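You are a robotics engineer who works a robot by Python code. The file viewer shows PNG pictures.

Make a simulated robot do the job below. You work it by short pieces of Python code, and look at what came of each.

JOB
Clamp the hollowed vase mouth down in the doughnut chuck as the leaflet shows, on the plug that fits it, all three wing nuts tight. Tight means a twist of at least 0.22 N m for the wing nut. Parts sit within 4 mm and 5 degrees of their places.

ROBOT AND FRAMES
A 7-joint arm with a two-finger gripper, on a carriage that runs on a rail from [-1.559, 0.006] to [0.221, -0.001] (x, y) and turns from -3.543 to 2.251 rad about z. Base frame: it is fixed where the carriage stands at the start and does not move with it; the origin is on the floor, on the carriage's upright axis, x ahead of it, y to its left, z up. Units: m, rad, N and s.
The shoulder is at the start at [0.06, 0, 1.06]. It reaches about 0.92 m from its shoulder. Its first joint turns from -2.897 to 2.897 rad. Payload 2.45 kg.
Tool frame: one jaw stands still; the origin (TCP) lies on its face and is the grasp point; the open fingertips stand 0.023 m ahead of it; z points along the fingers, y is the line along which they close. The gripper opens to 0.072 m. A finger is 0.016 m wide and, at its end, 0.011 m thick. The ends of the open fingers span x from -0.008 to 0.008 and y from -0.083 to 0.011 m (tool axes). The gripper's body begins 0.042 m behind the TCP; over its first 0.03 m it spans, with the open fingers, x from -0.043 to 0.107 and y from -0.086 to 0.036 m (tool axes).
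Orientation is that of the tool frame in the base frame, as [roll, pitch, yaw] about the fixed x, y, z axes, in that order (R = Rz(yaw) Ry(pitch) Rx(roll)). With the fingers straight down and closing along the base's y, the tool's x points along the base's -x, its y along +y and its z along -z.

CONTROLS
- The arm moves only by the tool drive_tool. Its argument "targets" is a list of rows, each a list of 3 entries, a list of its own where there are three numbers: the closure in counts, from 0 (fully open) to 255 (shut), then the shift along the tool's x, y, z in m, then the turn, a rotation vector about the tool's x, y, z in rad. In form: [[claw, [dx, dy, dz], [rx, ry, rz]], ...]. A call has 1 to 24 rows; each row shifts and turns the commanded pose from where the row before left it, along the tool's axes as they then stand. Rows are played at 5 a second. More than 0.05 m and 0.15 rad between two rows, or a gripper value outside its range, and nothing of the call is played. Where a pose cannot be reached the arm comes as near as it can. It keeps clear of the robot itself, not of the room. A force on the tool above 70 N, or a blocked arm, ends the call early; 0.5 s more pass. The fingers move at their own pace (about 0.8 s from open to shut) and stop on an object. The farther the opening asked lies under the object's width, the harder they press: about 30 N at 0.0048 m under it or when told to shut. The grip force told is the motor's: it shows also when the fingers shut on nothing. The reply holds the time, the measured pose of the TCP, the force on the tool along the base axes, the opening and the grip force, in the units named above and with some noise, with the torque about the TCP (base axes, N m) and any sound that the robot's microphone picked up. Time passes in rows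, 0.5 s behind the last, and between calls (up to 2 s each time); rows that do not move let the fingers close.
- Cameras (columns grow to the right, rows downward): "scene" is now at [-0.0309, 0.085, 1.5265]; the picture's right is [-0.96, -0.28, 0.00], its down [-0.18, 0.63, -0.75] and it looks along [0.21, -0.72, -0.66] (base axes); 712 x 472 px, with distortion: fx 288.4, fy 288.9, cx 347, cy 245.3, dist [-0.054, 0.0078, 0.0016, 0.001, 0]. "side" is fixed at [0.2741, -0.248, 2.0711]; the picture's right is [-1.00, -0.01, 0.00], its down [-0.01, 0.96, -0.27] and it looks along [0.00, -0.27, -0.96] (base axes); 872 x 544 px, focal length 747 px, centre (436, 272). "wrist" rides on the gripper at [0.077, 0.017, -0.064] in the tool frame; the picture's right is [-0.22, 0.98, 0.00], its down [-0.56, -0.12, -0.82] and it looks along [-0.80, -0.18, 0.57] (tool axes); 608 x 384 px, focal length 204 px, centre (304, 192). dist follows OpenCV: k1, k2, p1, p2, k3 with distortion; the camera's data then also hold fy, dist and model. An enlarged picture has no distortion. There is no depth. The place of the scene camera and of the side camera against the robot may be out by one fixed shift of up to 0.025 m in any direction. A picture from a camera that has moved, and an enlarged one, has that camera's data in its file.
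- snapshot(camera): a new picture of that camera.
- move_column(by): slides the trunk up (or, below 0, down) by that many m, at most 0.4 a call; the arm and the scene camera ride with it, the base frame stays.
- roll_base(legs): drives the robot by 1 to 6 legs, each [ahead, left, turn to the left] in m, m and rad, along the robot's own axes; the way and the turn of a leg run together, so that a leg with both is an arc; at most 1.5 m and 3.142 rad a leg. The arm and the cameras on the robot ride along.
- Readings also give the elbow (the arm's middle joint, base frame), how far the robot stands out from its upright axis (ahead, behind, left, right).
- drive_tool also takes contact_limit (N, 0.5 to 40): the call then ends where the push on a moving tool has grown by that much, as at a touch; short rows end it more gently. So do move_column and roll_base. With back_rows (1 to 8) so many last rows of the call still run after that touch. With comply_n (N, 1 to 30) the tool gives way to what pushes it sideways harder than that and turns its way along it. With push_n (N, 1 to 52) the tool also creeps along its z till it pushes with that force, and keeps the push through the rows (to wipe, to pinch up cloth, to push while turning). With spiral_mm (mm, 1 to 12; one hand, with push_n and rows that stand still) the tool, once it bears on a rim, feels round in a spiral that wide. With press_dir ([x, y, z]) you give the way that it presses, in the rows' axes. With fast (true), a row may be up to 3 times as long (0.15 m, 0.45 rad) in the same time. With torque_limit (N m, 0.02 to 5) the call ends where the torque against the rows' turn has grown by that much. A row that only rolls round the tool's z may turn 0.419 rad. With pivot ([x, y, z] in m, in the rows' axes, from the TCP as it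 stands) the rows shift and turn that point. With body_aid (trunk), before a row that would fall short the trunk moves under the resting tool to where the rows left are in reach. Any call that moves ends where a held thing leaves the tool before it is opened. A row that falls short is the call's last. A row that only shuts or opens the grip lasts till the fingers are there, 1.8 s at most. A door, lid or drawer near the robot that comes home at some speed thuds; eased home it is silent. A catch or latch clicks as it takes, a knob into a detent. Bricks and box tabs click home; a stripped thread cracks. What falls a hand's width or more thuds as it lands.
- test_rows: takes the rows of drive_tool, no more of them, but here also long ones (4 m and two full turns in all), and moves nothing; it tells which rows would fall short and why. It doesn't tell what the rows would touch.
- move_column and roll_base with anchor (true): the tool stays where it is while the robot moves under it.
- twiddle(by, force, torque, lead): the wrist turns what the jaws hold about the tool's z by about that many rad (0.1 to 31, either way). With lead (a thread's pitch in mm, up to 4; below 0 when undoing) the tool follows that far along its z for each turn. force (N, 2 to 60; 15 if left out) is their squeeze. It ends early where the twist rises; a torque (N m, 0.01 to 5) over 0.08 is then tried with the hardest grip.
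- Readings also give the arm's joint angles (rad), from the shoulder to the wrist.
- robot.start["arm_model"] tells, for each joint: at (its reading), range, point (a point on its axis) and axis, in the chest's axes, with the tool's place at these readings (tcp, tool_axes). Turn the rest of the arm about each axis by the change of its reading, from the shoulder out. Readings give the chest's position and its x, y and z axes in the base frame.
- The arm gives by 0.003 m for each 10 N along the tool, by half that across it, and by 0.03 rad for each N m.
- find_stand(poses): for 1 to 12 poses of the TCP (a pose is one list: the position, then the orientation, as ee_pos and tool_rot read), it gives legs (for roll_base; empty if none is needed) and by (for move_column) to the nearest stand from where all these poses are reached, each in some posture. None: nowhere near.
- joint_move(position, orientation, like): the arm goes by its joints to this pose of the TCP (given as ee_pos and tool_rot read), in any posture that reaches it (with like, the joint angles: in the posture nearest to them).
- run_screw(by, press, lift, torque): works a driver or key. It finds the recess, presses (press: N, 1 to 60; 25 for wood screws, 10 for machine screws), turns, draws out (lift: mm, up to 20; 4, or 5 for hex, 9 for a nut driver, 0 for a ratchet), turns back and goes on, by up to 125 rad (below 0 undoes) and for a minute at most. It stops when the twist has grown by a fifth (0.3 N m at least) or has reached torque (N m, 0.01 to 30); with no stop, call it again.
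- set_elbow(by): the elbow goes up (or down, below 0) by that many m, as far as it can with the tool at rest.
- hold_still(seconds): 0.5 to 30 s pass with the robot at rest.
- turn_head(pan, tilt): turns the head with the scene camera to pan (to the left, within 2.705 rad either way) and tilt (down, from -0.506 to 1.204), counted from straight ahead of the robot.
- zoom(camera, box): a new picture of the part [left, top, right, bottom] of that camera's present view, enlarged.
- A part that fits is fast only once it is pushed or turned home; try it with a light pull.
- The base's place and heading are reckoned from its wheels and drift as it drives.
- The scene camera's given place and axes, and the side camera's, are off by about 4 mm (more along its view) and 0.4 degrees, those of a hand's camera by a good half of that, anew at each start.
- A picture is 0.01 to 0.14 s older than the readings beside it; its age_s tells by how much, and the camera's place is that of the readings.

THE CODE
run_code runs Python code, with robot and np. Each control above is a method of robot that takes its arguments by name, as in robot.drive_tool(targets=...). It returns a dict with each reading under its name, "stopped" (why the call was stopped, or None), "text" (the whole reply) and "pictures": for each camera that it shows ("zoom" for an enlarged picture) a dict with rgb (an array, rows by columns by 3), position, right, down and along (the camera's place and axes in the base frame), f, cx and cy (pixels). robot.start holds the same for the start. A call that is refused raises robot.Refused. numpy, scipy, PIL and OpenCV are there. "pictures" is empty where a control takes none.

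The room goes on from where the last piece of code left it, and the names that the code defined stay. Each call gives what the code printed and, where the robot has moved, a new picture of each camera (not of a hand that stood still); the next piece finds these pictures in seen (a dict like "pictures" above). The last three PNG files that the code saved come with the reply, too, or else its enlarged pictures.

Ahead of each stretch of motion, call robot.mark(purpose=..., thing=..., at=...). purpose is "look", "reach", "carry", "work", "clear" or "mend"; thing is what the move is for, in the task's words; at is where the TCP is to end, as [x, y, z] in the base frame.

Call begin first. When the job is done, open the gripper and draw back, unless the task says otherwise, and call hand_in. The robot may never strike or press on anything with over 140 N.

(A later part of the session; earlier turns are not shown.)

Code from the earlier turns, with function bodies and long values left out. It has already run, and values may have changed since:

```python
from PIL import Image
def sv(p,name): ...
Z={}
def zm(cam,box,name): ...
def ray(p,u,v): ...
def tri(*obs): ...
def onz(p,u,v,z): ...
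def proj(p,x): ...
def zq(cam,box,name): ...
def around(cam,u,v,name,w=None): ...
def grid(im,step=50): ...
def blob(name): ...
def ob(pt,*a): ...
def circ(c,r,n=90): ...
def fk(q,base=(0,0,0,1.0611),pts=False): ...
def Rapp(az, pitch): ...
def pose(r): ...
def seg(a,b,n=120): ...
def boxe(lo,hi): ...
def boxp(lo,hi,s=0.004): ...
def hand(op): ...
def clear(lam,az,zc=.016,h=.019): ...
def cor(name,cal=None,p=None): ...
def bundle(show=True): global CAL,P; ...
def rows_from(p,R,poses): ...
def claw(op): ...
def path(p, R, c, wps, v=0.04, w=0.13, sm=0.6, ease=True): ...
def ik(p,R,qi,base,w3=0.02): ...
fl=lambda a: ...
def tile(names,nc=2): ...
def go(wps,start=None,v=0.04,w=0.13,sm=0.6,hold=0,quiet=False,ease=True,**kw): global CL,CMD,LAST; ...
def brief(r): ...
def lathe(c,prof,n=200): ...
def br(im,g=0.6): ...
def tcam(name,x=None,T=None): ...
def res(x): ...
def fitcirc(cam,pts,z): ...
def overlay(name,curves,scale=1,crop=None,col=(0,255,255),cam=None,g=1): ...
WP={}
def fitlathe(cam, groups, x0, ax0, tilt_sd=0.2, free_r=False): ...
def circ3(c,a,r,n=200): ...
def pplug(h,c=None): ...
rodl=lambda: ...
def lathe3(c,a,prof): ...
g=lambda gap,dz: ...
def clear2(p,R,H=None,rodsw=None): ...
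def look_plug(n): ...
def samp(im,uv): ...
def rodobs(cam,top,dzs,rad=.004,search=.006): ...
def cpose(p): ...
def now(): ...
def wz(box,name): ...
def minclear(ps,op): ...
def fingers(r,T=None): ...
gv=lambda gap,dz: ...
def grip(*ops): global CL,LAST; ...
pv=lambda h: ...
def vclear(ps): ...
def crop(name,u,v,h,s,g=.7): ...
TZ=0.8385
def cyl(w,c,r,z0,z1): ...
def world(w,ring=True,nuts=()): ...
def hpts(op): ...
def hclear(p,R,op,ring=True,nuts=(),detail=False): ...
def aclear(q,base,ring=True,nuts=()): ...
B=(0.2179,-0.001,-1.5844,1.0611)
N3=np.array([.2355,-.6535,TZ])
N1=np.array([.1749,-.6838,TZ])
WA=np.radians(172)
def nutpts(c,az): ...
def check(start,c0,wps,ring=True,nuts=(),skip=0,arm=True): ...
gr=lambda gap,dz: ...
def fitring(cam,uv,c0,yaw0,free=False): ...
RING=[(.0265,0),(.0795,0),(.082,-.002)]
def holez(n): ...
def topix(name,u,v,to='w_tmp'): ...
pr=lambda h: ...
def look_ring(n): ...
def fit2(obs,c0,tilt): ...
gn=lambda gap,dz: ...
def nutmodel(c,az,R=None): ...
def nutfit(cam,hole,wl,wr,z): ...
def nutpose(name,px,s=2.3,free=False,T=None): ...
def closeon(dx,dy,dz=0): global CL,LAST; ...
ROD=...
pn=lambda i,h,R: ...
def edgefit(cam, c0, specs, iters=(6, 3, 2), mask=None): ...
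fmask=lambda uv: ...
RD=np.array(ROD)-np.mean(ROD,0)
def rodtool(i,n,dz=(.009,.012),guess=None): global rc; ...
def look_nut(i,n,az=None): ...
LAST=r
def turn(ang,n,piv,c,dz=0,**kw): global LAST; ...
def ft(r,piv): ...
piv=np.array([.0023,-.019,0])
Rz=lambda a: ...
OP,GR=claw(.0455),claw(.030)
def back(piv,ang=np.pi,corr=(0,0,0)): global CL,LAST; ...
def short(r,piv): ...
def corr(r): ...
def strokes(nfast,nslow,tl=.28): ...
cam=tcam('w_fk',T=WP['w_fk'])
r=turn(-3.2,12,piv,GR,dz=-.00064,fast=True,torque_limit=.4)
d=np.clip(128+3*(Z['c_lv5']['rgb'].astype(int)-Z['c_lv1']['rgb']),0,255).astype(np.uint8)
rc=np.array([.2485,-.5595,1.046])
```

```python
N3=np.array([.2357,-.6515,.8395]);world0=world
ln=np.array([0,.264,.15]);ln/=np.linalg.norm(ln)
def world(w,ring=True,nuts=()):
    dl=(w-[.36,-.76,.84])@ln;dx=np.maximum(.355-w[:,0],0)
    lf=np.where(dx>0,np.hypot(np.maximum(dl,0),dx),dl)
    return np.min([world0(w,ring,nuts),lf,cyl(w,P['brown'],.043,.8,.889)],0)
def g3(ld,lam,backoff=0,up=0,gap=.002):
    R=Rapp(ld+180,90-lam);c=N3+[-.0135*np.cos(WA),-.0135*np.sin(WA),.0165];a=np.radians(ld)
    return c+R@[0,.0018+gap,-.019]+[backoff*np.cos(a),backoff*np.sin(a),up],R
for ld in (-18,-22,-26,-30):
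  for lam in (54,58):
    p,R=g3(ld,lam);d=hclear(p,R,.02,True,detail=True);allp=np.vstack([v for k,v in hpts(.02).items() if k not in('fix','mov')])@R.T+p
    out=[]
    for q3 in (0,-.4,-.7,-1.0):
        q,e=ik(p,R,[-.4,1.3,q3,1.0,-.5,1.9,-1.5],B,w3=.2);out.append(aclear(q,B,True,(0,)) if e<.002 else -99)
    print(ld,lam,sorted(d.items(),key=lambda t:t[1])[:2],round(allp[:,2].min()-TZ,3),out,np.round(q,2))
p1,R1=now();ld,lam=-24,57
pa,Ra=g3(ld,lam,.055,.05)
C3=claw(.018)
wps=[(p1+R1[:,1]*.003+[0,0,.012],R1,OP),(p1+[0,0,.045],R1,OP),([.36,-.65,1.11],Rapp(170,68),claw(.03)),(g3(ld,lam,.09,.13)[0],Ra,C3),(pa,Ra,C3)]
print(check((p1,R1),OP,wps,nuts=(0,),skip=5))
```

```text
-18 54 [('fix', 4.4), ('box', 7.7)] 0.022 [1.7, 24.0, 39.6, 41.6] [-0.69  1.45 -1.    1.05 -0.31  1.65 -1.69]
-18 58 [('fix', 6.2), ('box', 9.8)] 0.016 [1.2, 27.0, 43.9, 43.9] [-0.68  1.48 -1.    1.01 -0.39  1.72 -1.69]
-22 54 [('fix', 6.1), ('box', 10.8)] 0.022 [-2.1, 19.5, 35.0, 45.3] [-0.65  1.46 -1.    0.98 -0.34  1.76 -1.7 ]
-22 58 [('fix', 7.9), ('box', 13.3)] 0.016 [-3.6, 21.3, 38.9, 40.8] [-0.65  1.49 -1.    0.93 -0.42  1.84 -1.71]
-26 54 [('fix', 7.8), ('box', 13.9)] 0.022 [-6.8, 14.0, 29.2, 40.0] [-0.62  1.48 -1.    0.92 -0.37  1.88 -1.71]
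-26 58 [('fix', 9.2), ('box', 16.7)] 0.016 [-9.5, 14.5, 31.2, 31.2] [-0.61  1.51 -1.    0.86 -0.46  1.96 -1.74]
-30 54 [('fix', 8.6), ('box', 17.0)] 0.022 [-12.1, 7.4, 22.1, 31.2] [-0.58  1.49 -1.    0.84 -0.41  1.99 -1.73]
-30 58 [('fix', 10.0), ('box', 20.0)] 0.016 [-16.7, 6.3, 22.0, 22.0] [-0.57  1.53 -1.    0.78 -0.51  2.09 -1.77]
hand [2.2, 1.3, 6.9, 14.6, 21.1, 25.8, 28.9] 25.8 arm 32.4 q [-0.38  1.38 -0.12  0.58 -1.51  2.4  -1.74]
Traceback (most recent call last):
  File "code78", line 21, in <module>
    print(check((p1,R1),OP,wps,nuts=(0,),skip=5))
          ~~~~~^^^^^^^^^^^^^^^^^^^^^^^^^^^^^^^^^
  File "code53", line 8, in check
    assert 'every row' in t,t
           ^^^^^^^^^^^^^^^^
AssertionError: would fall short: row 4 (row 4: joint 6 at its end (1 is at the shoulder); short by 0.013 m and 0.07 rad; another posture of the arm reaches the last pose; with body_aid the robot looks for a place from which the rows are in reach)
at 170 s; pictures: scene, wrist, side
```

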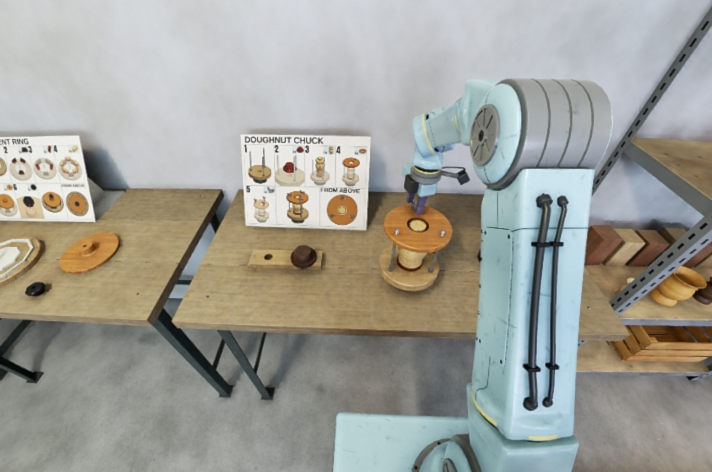

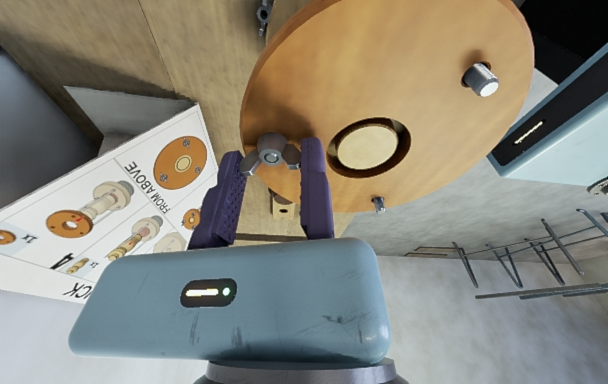

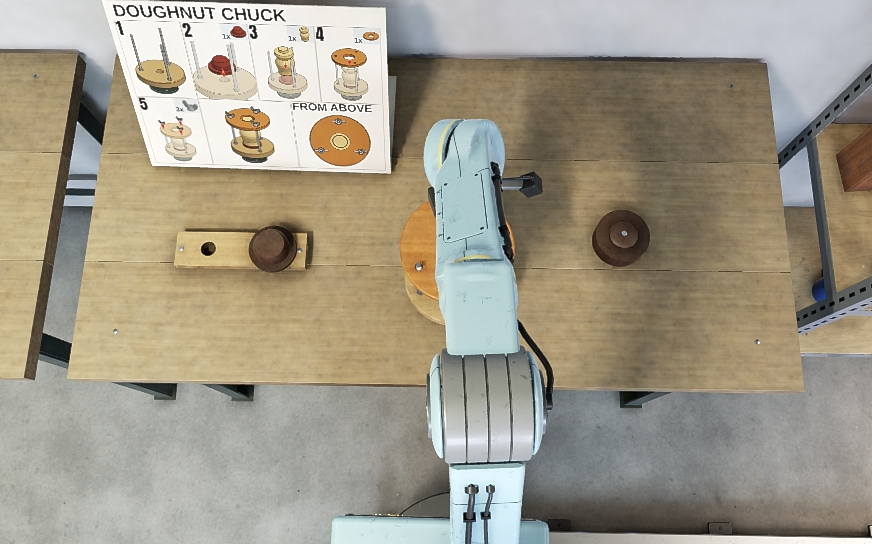

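```python
def check(start,c0,wps,ring=True,nuts=(),skip=0,q3s=None,op=None):
    ps=path(start[0],start[1],c0,wps,v=.008,w=.05,sm=2.4);hc_=[hclear(p,R,op or .072*(1-c/255),ring,nuts) for p,R,c in ps];am=[]
    for q3 in (q3s or [LAST['joint angles'][2]]):
        q=np.array(LAST['joint angles']);ac=[]
        for p,R,c in ps[::3]+ps[-1:]:
            q[2]=q3;q,e=ik(p,R,q,B,w3=.2);ac.append(aclear(q,B,ring,nuts))
        am.append(min(ac));print('  q3',q3,'arm',min(ac),'q',np.round(q,2))
    print('hand',hc_[:skip+2],min(hc_[skip:]))
    t=robot.test_rows(targets=rows_from(start[0],start[1],[(np.array(a),b,c) for a,b,c in wps]))['text']
    assert 'every row' in t,t
    return min(hc_[skip:]),min(am)
ld,lam=-23,57
pa,Ra=g3(ld,lam,.04,.03)
wps=[(p1+R1[:,1]*.003+[0,0,.012],R1,OP),(p1+[0,0,.042],R1,OP),([.335,-.66,1.105],Rapp(178,74),claw(.03)),([.335,-.668,.985],Rapp(165,48),C3),(pa,Ra,C3)]
h,a=check((p1,R1),OP,wps,nuts=(0,),skip=5,q3s=[0,-.5,-1.]);assert h>14 and a>10
robot.mark(purpose='clear',thing='wing nut',at=fl(wps[1][0]))
r=robot.drive_tool(targets=[[OP,[0,0,0],[0,0,0]],[OP,[0,.0025,0],[0,0,0]]]);LAST=r;CL=OP
robot.mark(purpose='reach',thing='wing nut',at=fl(g3(ld,lam)[0]))
r=go(wps,start=now(),v=.028,w=.11,hold=1)
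cam=wz([0,0,608,384],'w_n3a');print(WP['w_n3a'][0],pa)
Image.fromarray(overlay('w_n3a',nutmodel(N3,172)+fingers(LAST),2.3,cam=cam,col=(255,0,0))).save('a.png')
```

```text
q3 0 arm 20.5 q [-0.34  1.34 -0.    0.73 -1.52  2.26 -1.56]
  q3 -0.5 arm 41.7 q [-0.49  1.38 -0.5   0.73 -1.01  2.12 -1.64]
  q3 -1.0 arm 41.7 q [-0.61  1.49 -1.    0.73 -0.55  2.1  -1.83]
hand [2.2, 1.3, 7.0, 14.4, 20.0, 24.0, 26.3] 15.1
16 rows; t: 175.9; ee_pos: [0.3021, -0.6713, 0.8963]; tool_rot: [-3.129, -0.993, 2.728]; wrist_force: [-0.4, 0.6, -0.4]; wrist_torque: [0.01, 0.01, -0.03]; opening: 0.0173; gripper_force: 0.0; joint angles: [-0.489, 1.377, -0.489, 0.73, -1.011, 2.112, -1.627]; joints allow a turn about the tool's z of: [5.76, -1.396]; stops so far: 1, the hardest at 76 N 
 err [ 0.0001  0.0004 -0.    ] [-0.007   0.001  -0.0016]
[ 0.303  -0.6719  0.8957] [ 0.302  -0.6717  0.8963]
at 176 s; pictures: scene, wrist, side, a.png
```

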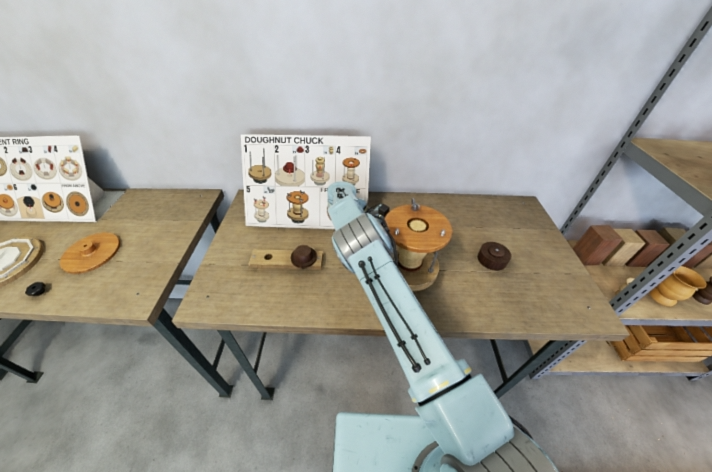

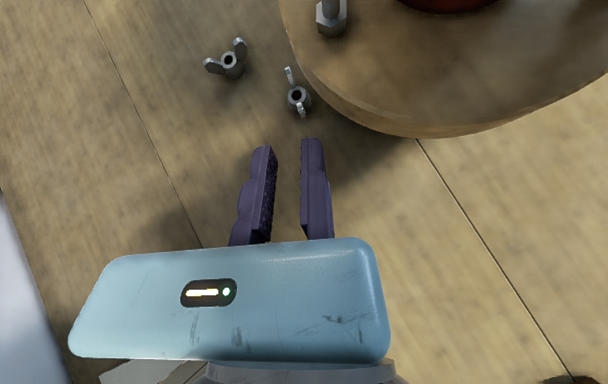

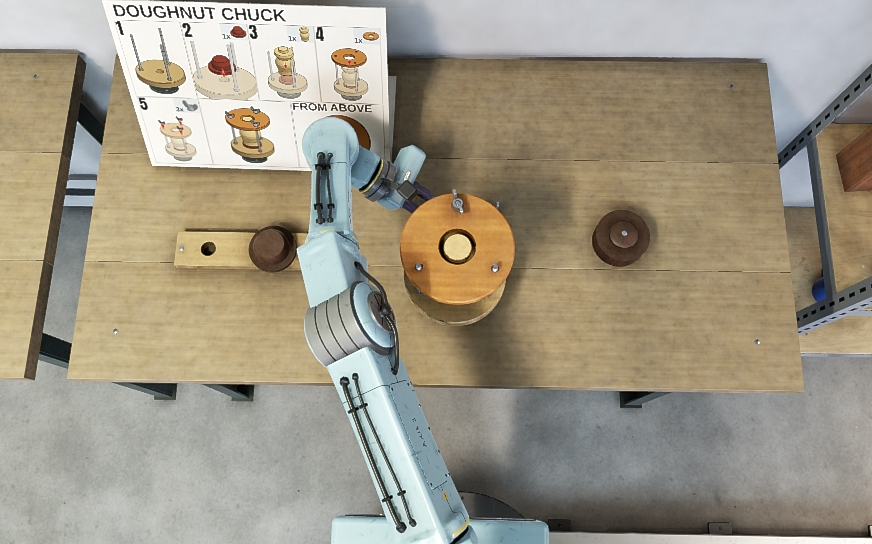

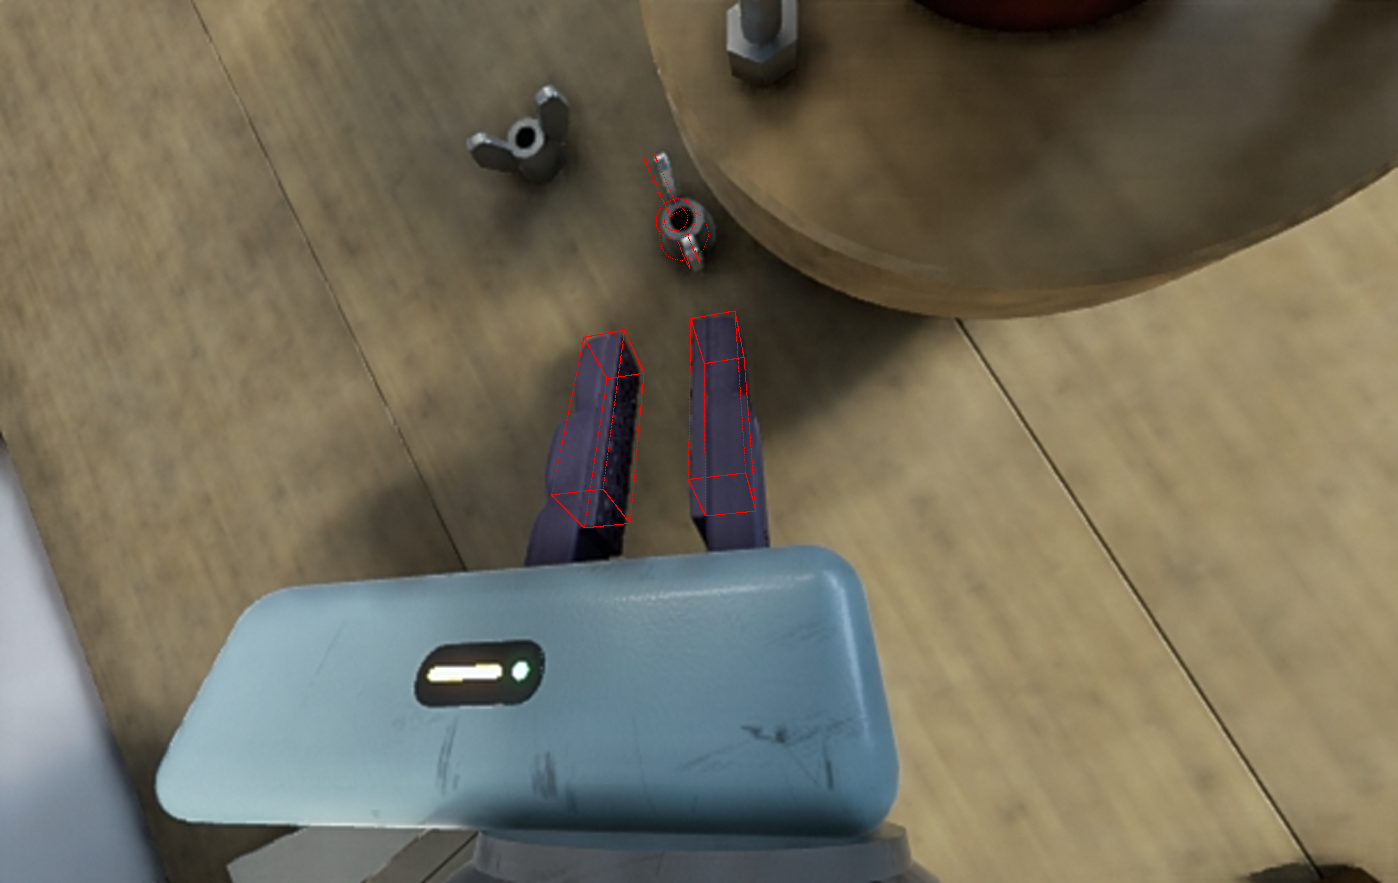

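```python
c,az,sp,_=nutfit(cam,*(np.array([(682,218),(689,243),(661,160)])/2.3),.851);print(c,az,sp,_)
print('nut1',nutfit(cam,*(np.array([(526,136),(477,141),(547,94)])/2.3),.851))
N3=c-[0,0,.0118];WA=np.radians(az)
pg,Ra=g3(ld,lam,gap=.0025)
wps=[(g3(ld,lam,.018,.003,gap=.004)[0],Ra,C3),(pg,Ra,C3)]
h,a=check(now(),C3,wps,nuts=(0,),q3s=[-.35,-.6]);assert h>4 and a>10
r=go(wps,start=now(),v=.01,contact_limit=3,hold=1)
cam=wz([225,85,355,195],'w_n3b');print(WP['w_n3b'][0],pg)
Image.fromarray(overlay('w_n3b',nutmodel(N3,az)+fingers(LAST),2.3,cam=cam,col=(255,0,0),g=.6)).save('a.png')
```

```text
[ 0.2363 -0.6495  0.851 ] 168.4 0.02882 [-0.0005  0.0002  0.0098]
nut1 (array([ 0.1771, -0.6818,  0.851 ]), 86.1, 0.02891, array([0.0006, 0.0002, 0.0098]))
  q3 -0.35 arm 17.3 q [-0.44  1.32 -0.35  0.94 -1.03  1.9  -1.41]
  q3 -0.6 arm 31.8 q [-0.53  1.37 -0.6   0.94 -0.78  1.84 -1.51]
hand [13.6, 10.5] 6.9
8 rows; t: 179.3; ee_pos: [0.2653, -0.6557, 0.8662]; tool_rot: [3.14, -0.995, 2.743]; wrist_force: [0.3, -0.5, -0.1]; wrist_torque: [0.03, -0.01, -0.01]; opening: 0.0173; gripper_force: 0.1; joint angles: [-0.468, 1.34, -0.442, 0.927, -0.941, 1.881, -1.45]; joints allow a turn about the tool's z of: [5.934, -1.571]; stops so far: 1, the hardest at 76 N 
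 err [-0.0006 -0.0012  0.0002] [ 0.0009 -0.0002  0.0015]
[ 0.2649 -0.6561  0.8633] [ 0.2659 -0.6545  0.866 ]
at 179 s; pictures: scene, wrist, side, a.png
```

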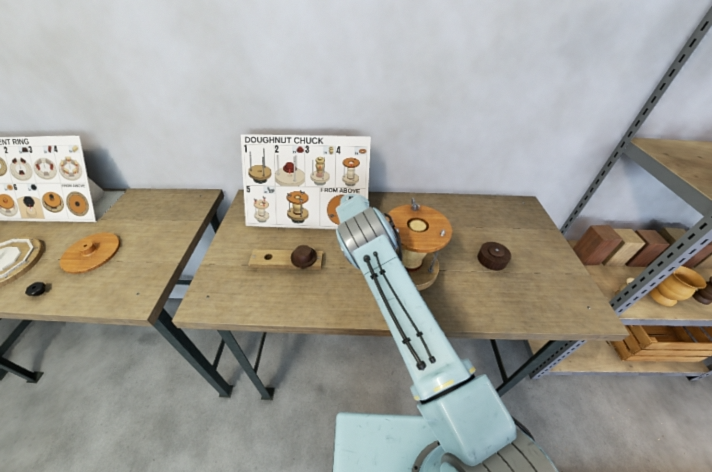

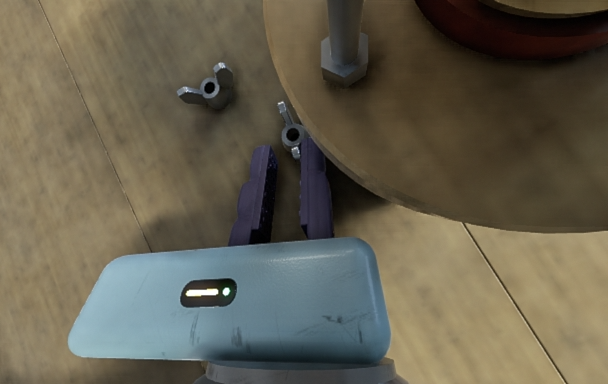

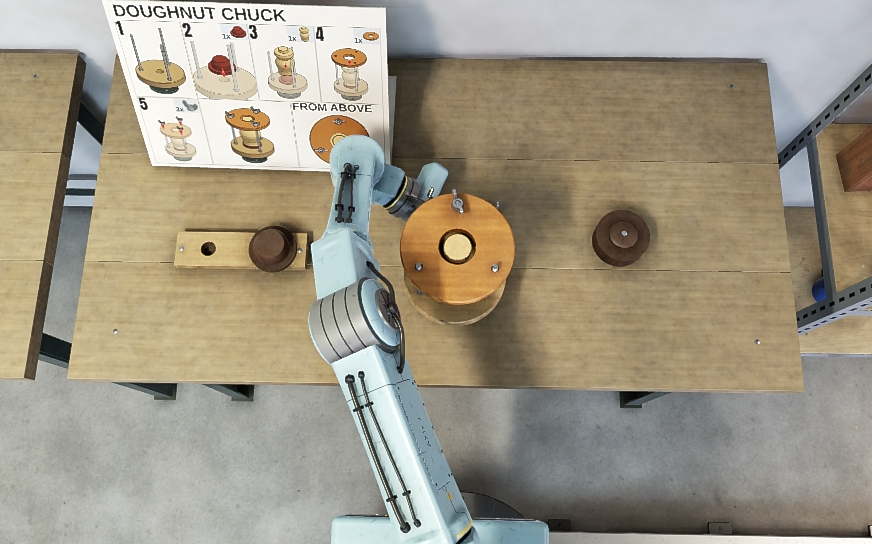

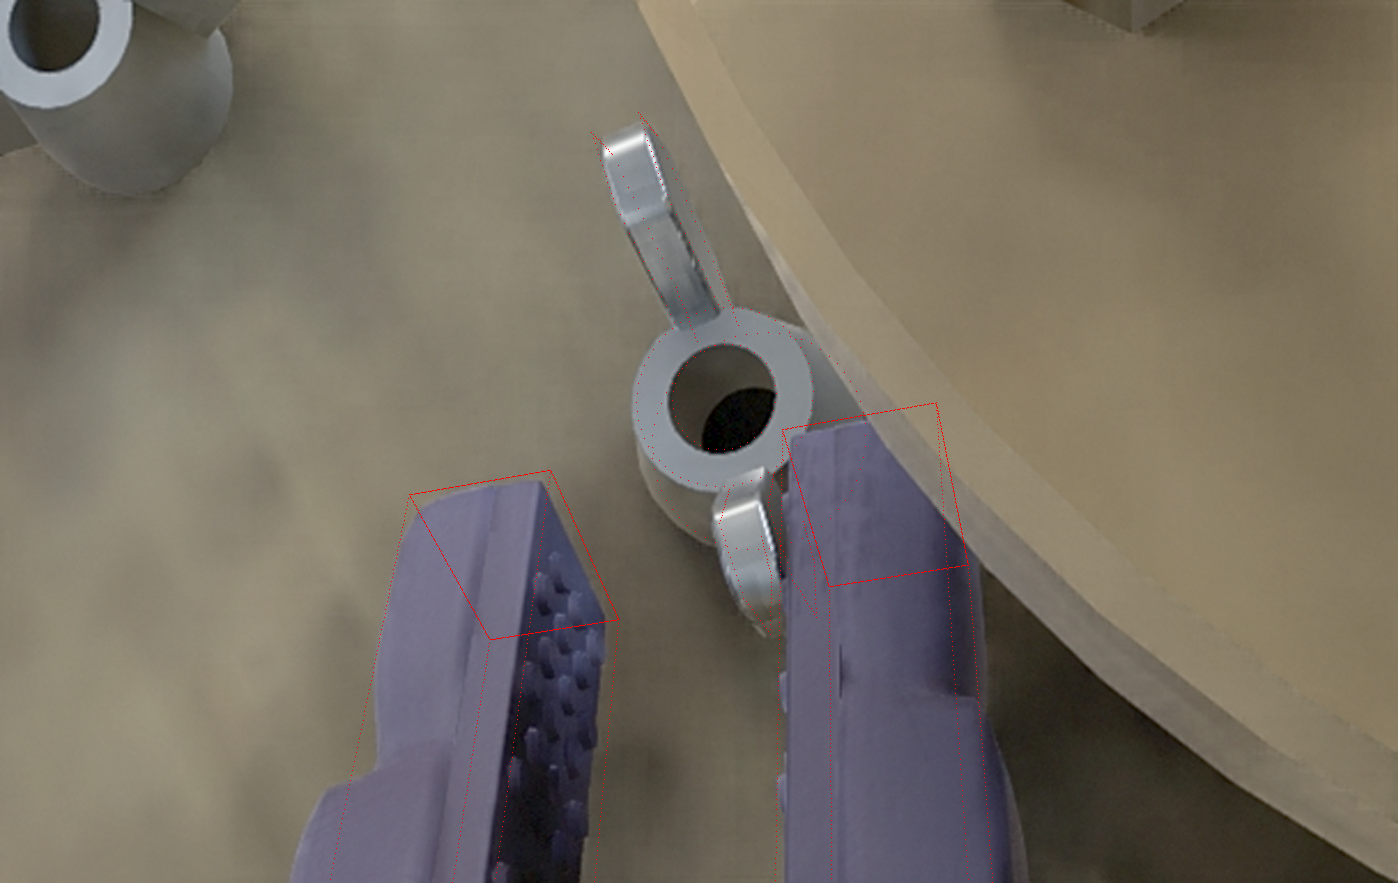

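```python
r=grip(.009,0,0)
cam=wz([225,85,355,195],'w_n3c');p1,R1=WP['w_n3c'];print(p1)
Image.fromarray(overlay('w_n3c',[],2.3,cam=cam,g=.6)).save('a.png')
```

```text
t: 180.6; ee_pos: [0.2653, -0.6557, 0.8662]; tool_rot: [3.14, -0.995, 2.743]; wrist_force: [-0.9, 0.2, 0.4]; mean force: [-0.14, -0.1, 0.1]; wrist_torque: [0.06, 0.03, 0.0]; opening: 0.0038; gripper_force: 27.7; joint angles: [-0.468, 1.34, -0.442, 0.927, -0.941, 1.881, -1.449]; joints allow a turn about the tool's z of: [5.934, -1.571]; stops so far: 1, the hardest at 76 N
[ 0.2648 -0.6562  0.8633]
at 181 s; pictures: scene, wrist, side, a.png
```

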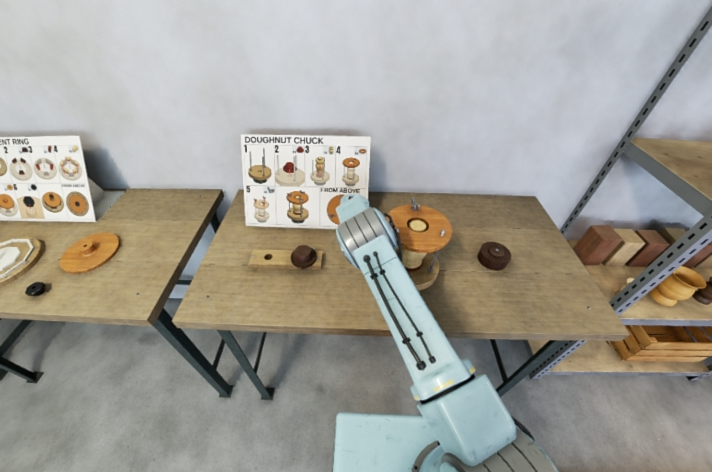

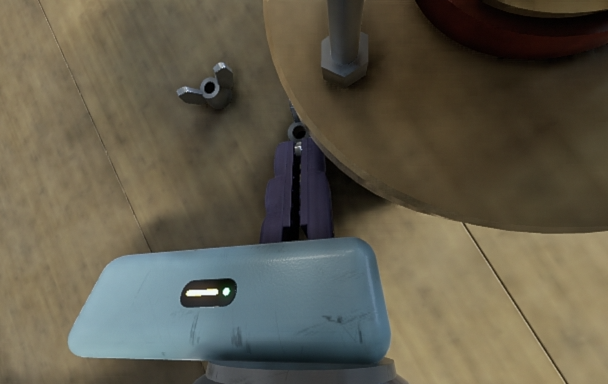

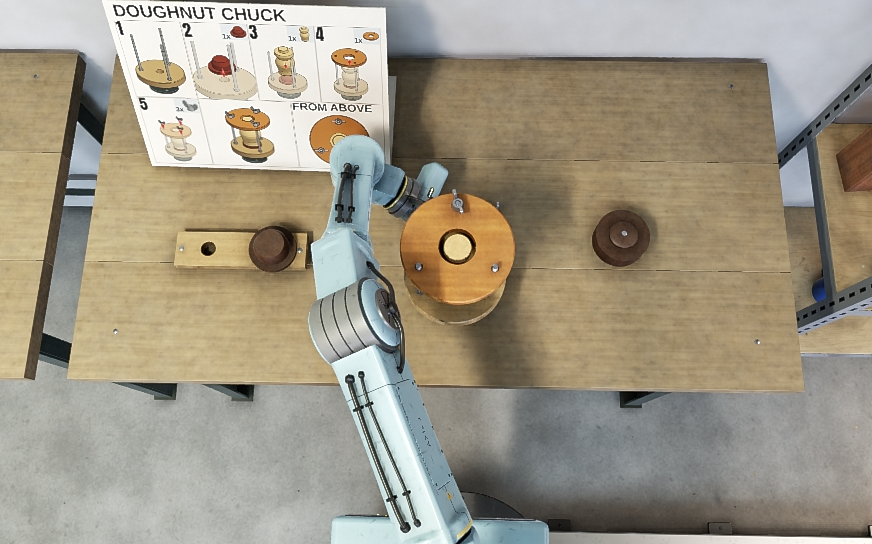

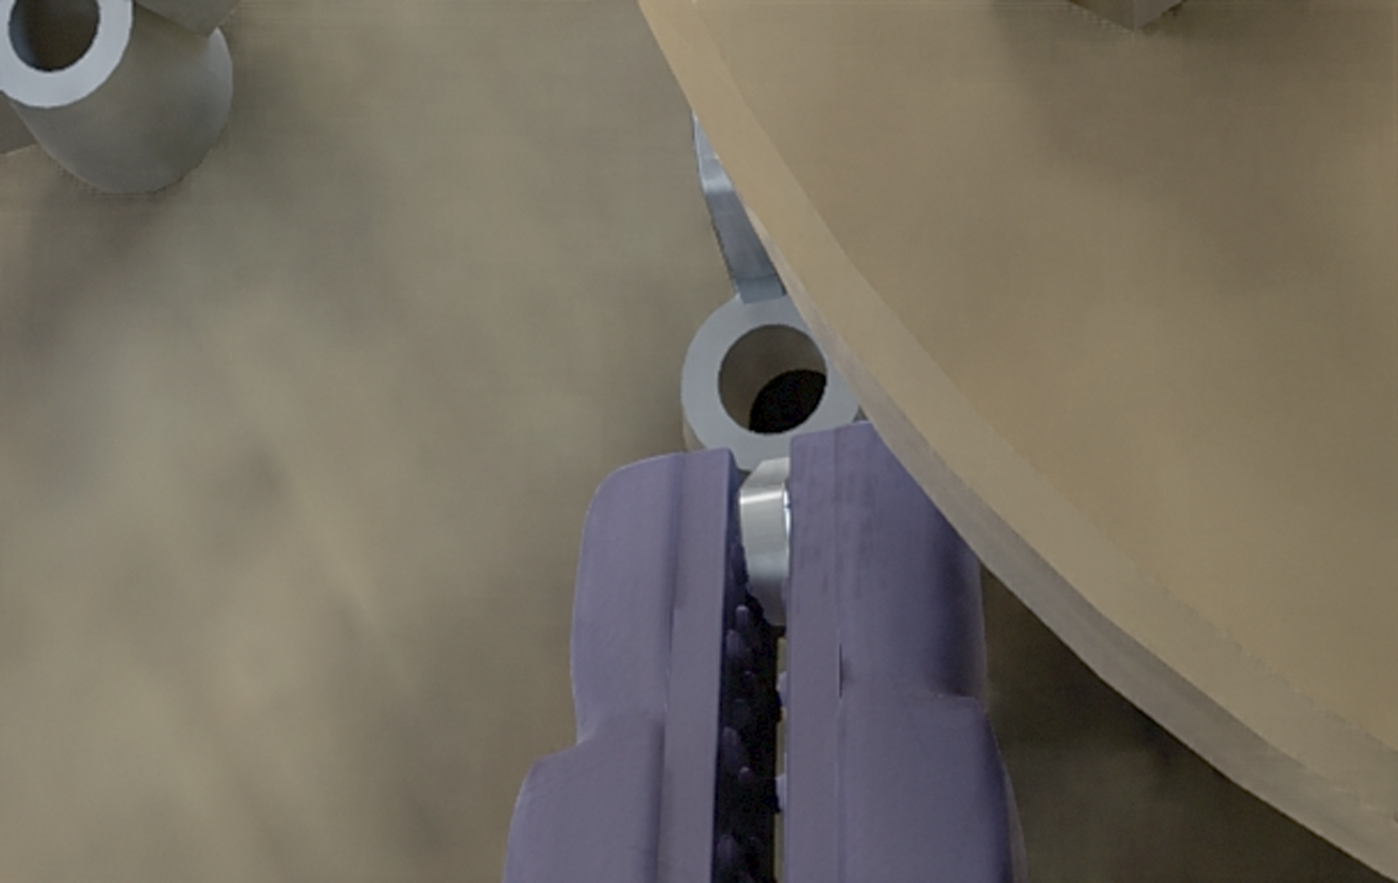

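```python
hub=onz(cam,773/2.3,380/2.3,.851);up_t=R1.T@[0,0,1.];n3_t=R1.T@(hub-p1)-up_t*.0118;print(n3_t,up_t)
Rl=Rapp(205,33)
p3=lambda h:ROD[1]+[0,0,h]-Rl@n3_t
hd=np.array([np.cos(np.radians(-32)),np.sin(np.radians(-32)),0])
wps=[(p1+hd*.012+[0,0,.005],R1,255),(p1+hd*.055+[0,0,.025],R1,255),([.375,-.665,.97],Rapp(172,38),255),([.395,-.585,1.1],Rapp(195,35),255),(p3(.022)+[.02,0,0],Rl,255),(p3(.008),Rl,255)]
h,a=check((p1,R1),255,wps,nuts=(0,),q3s=[-.3,-.6],op=.004);assert h>5 and a>10
nm=np.vstack(nutmodel(np.zeros(3),157))[::5]@R1+n3_t
cl=[round(1000*float(world(nm@R.T+p,True,(0,)).min())) for p,R,c in path(p1,R1,255,wps,v=.015)];print(cl);assert min(cl)>7
robot.mark(purpose='carry',thing='wing nut',at=fl(p3(-.006)))
r=go(wps,start=(p1,R1),v=.018,w=.1,sm=.5,hold=1)
def look3(n):
    global rc
    cam=wz([0,0,608,384],'w_f'+n);cz=wz([235,75,365,185],'w_z'+n);p1,R1=now()
    Image.fromarray(overlay('w_f'+n,lathe(np.mean(ROD,0)-[0,0,.013],RING,300),2,cam=cam)).save('b.png')
    Image.fromarray(overlay('w_z'+n,[circ(p1+R1@(n3_t+up_t*h),.004,40) for h in (0,.0118)],2.3,cam=cz,col=(255,0,0),g=.8)).save('a.png')
    zq('side',[385,235,455,295],'s_z'+n);around('scene',397,225,'c_z'+n,w=60)
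    cur=[seg(P['rodL'],P['rodL']+[0,0,.03],31)]
    Image.fromarray(np.hstack([overlay('s_z'+n,cur,2,(P['rodL'],700,600)),overlay('c_z'+n,cur,2,(P['rodL'],700,600))])).save('c.png');return cam,cz
cam,cz=look3('m')
```

```text
[-0.0041 -0.0014  0.0379] [ 0.8387  0.0014 -0.5446]
  q3 -0.3 arm 14.0 q [-0.81  0.49 -0.3   1.93 -1.36  1.32 -1.22]
  q3 -0.6 arm 29.4 q [-1.02  0.54 -0.6   1.93 -1.19  1.18 -1.28]
hand [10.9, 12.5] 10.9
[20, 15, 13, 18, 23, 24, 26, 29, 36, 44, 53, 61, 64, 52, 42, 33, 28, 26, 25, 29, 35, 41, 40, 36, 34, 35, 28, 22, 14, 10]
26 rows; t: 186.4; ee_pos: [0.3285, -0.5171, 1.0925]; tool_rot: [3.137, -0.989, -2.699]; wrist_force: [1.2, 0.7, -0.2]; wrist_torque: [-0.02, -0.02, 0.01]; opening: 0.0038; gripper_force: 27.3; joint angles: [-0.927, 0.515, -0.466, 1.93, -1.262, 1.241, -1.257]; joints allow a turn about the tool's z of: [6.283, -1.745]; stops so far: 1, the hardest at 76 N 
 err [0.0006 0.0016 0.0024] [ 0.0048 -0.0042  0.0024]
at 186 s; pictures: scene, wrist, side, b.png, a.png, c.png
```

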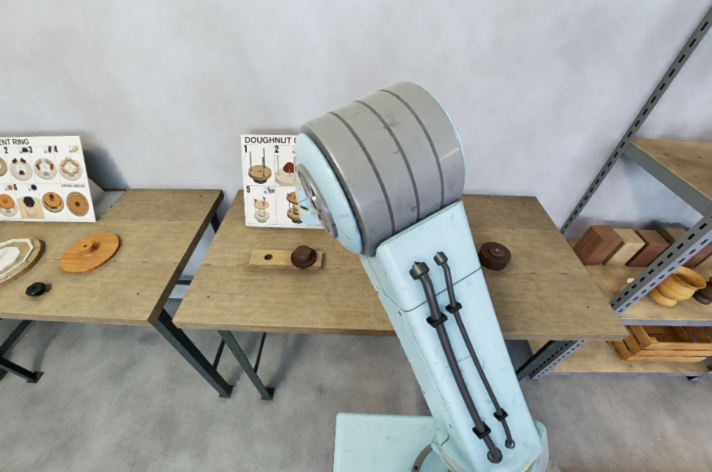

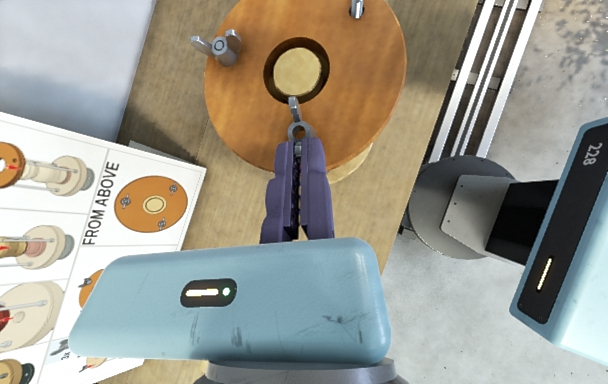

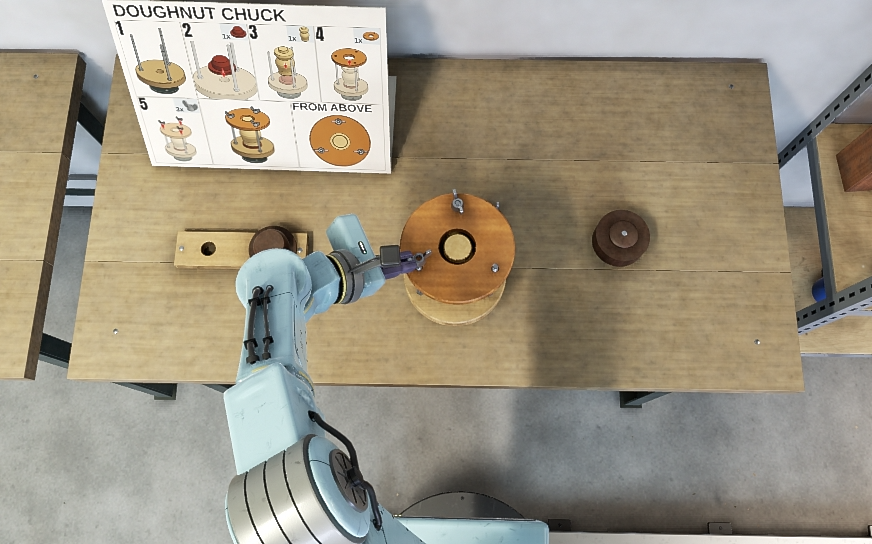

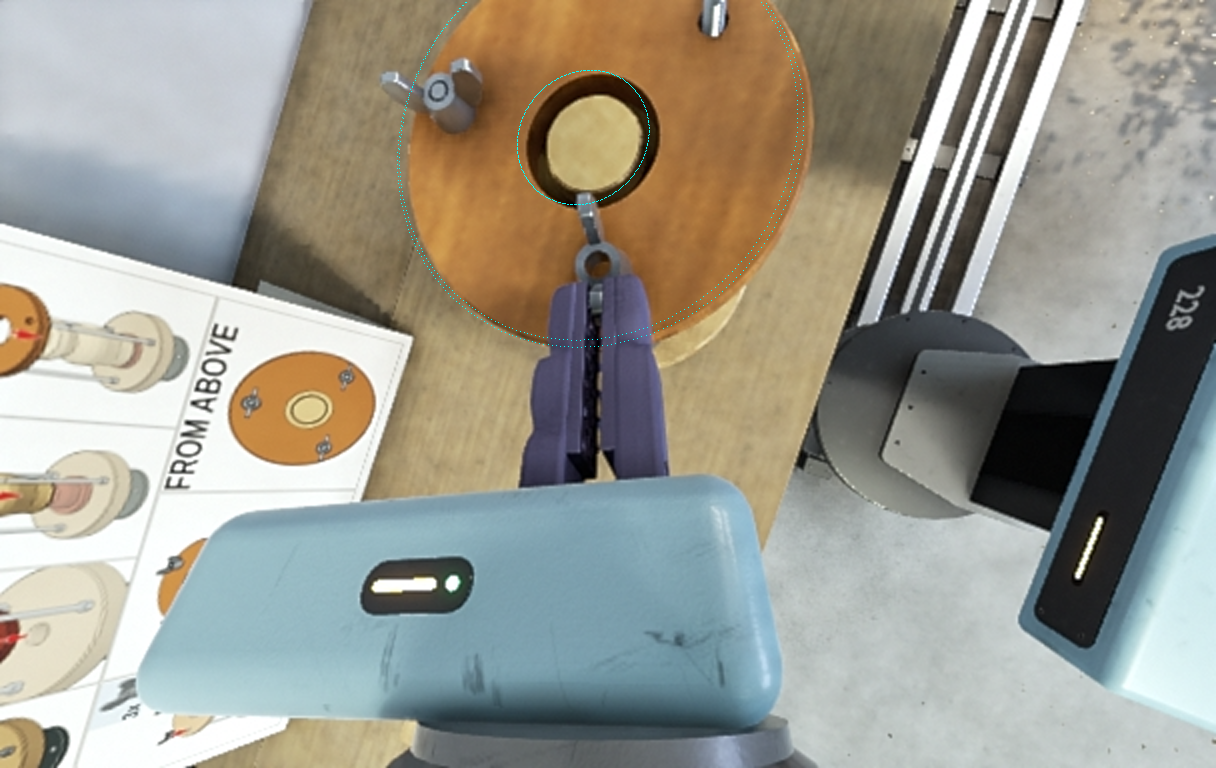

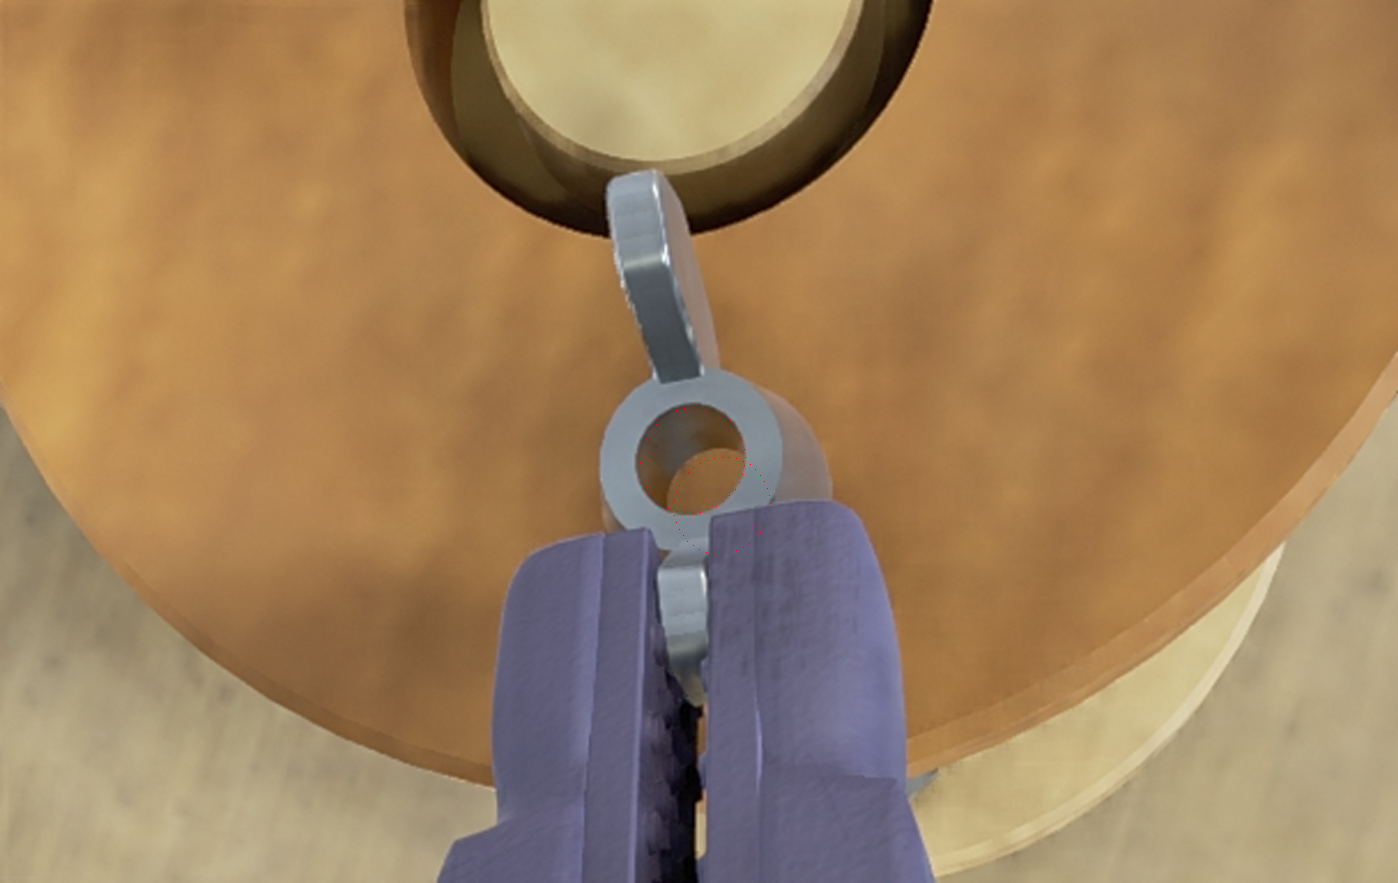

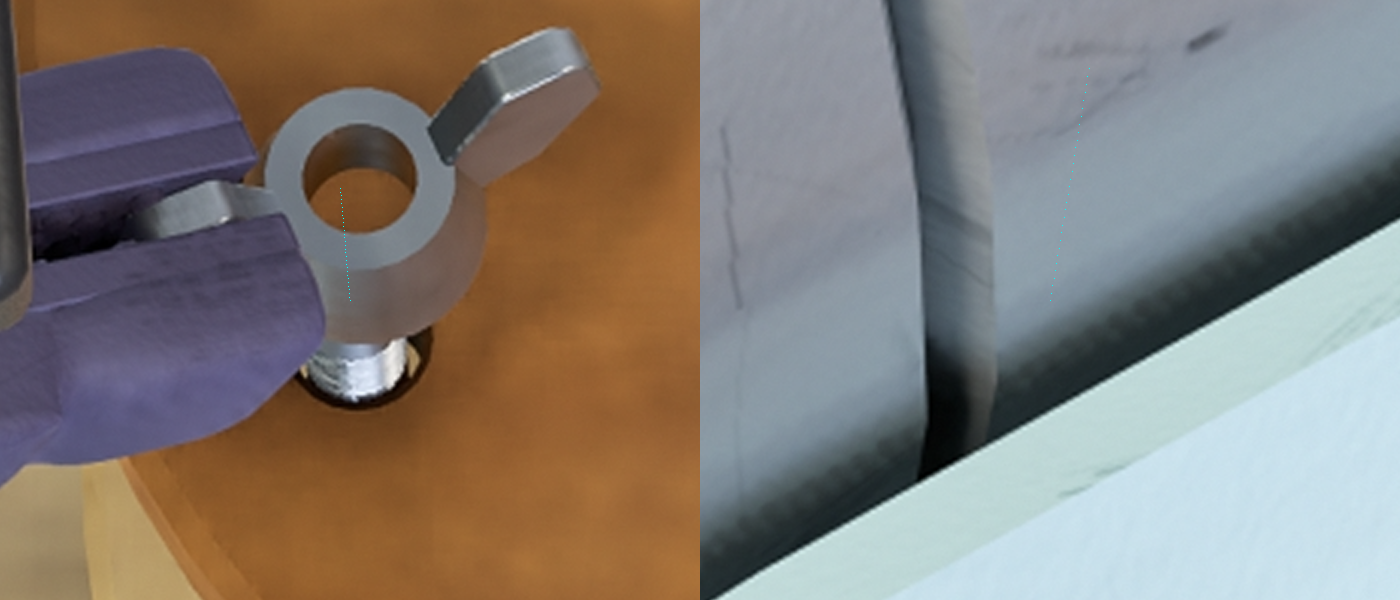

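```python
import inspect
print(now(), rc, ROD, RD)
```

```text
(array([ 0.3279, -0.5172,  1.0911]), array([[-0.4963, -0.4247, -0.7572],
       [-0.2361,  0.9053, -0.353 ],
       [ 0.8354,  0.0036, -0.5496]])) [ 0.2502 -0.5593  1.0462] [array([ 0.2474, -0.6251,  1.058 ]), array([ 0.3017, -0.5325,  1.058 ]), array([ 0.1943, -0.5317,  1.058 ])] [[-0.0004 -0.062   0.    ]
 [ 0.0539  0.0306  0.    ]
 [-0.0535  0.0314  0.    ]]
at 186 s; pictures: none, as the robot has not moved
```

```python
cam,cz=look3('m2');p1,R1=now()
for d in ([0,0,0],[0,.004,0],[-.002,.004,0],[.002,.002,0]):
    o=edgefit(cam,np.mean(ROD,0)+d-[0,0,.013],[(.0821,-.002),(.0266,0)],mask=fmask)
    rod=o[0]+RD[1]+[0,0,.013]
    print(o, 'nut-rod',p1+R1@n3_t-rod)
```

```text
(array([ 0.2479, -0.5591,  1.0437]), 170, 0.22124848343804726) nut-rod [ 0.     -0.0023  0.0102]
(array([ 0.2479, -0.5591,  1.0437]), 170, 0.22149655635914017) nut-rod [ 0.     -0.0023  0.0102]
(array([ 0.2479, -0.5591,  1.0437]), 170, 0.22543286390320666) nut-rod [ 0.     -0.0023  0.0101]
(array([ 0.2479, -0.5591,  1.0437]), 170, 0.22968086183016764) nut-rod [ 0.     -0.0023  0.0101]
at 186 s; pictures: b.png, a.png, c.png
```

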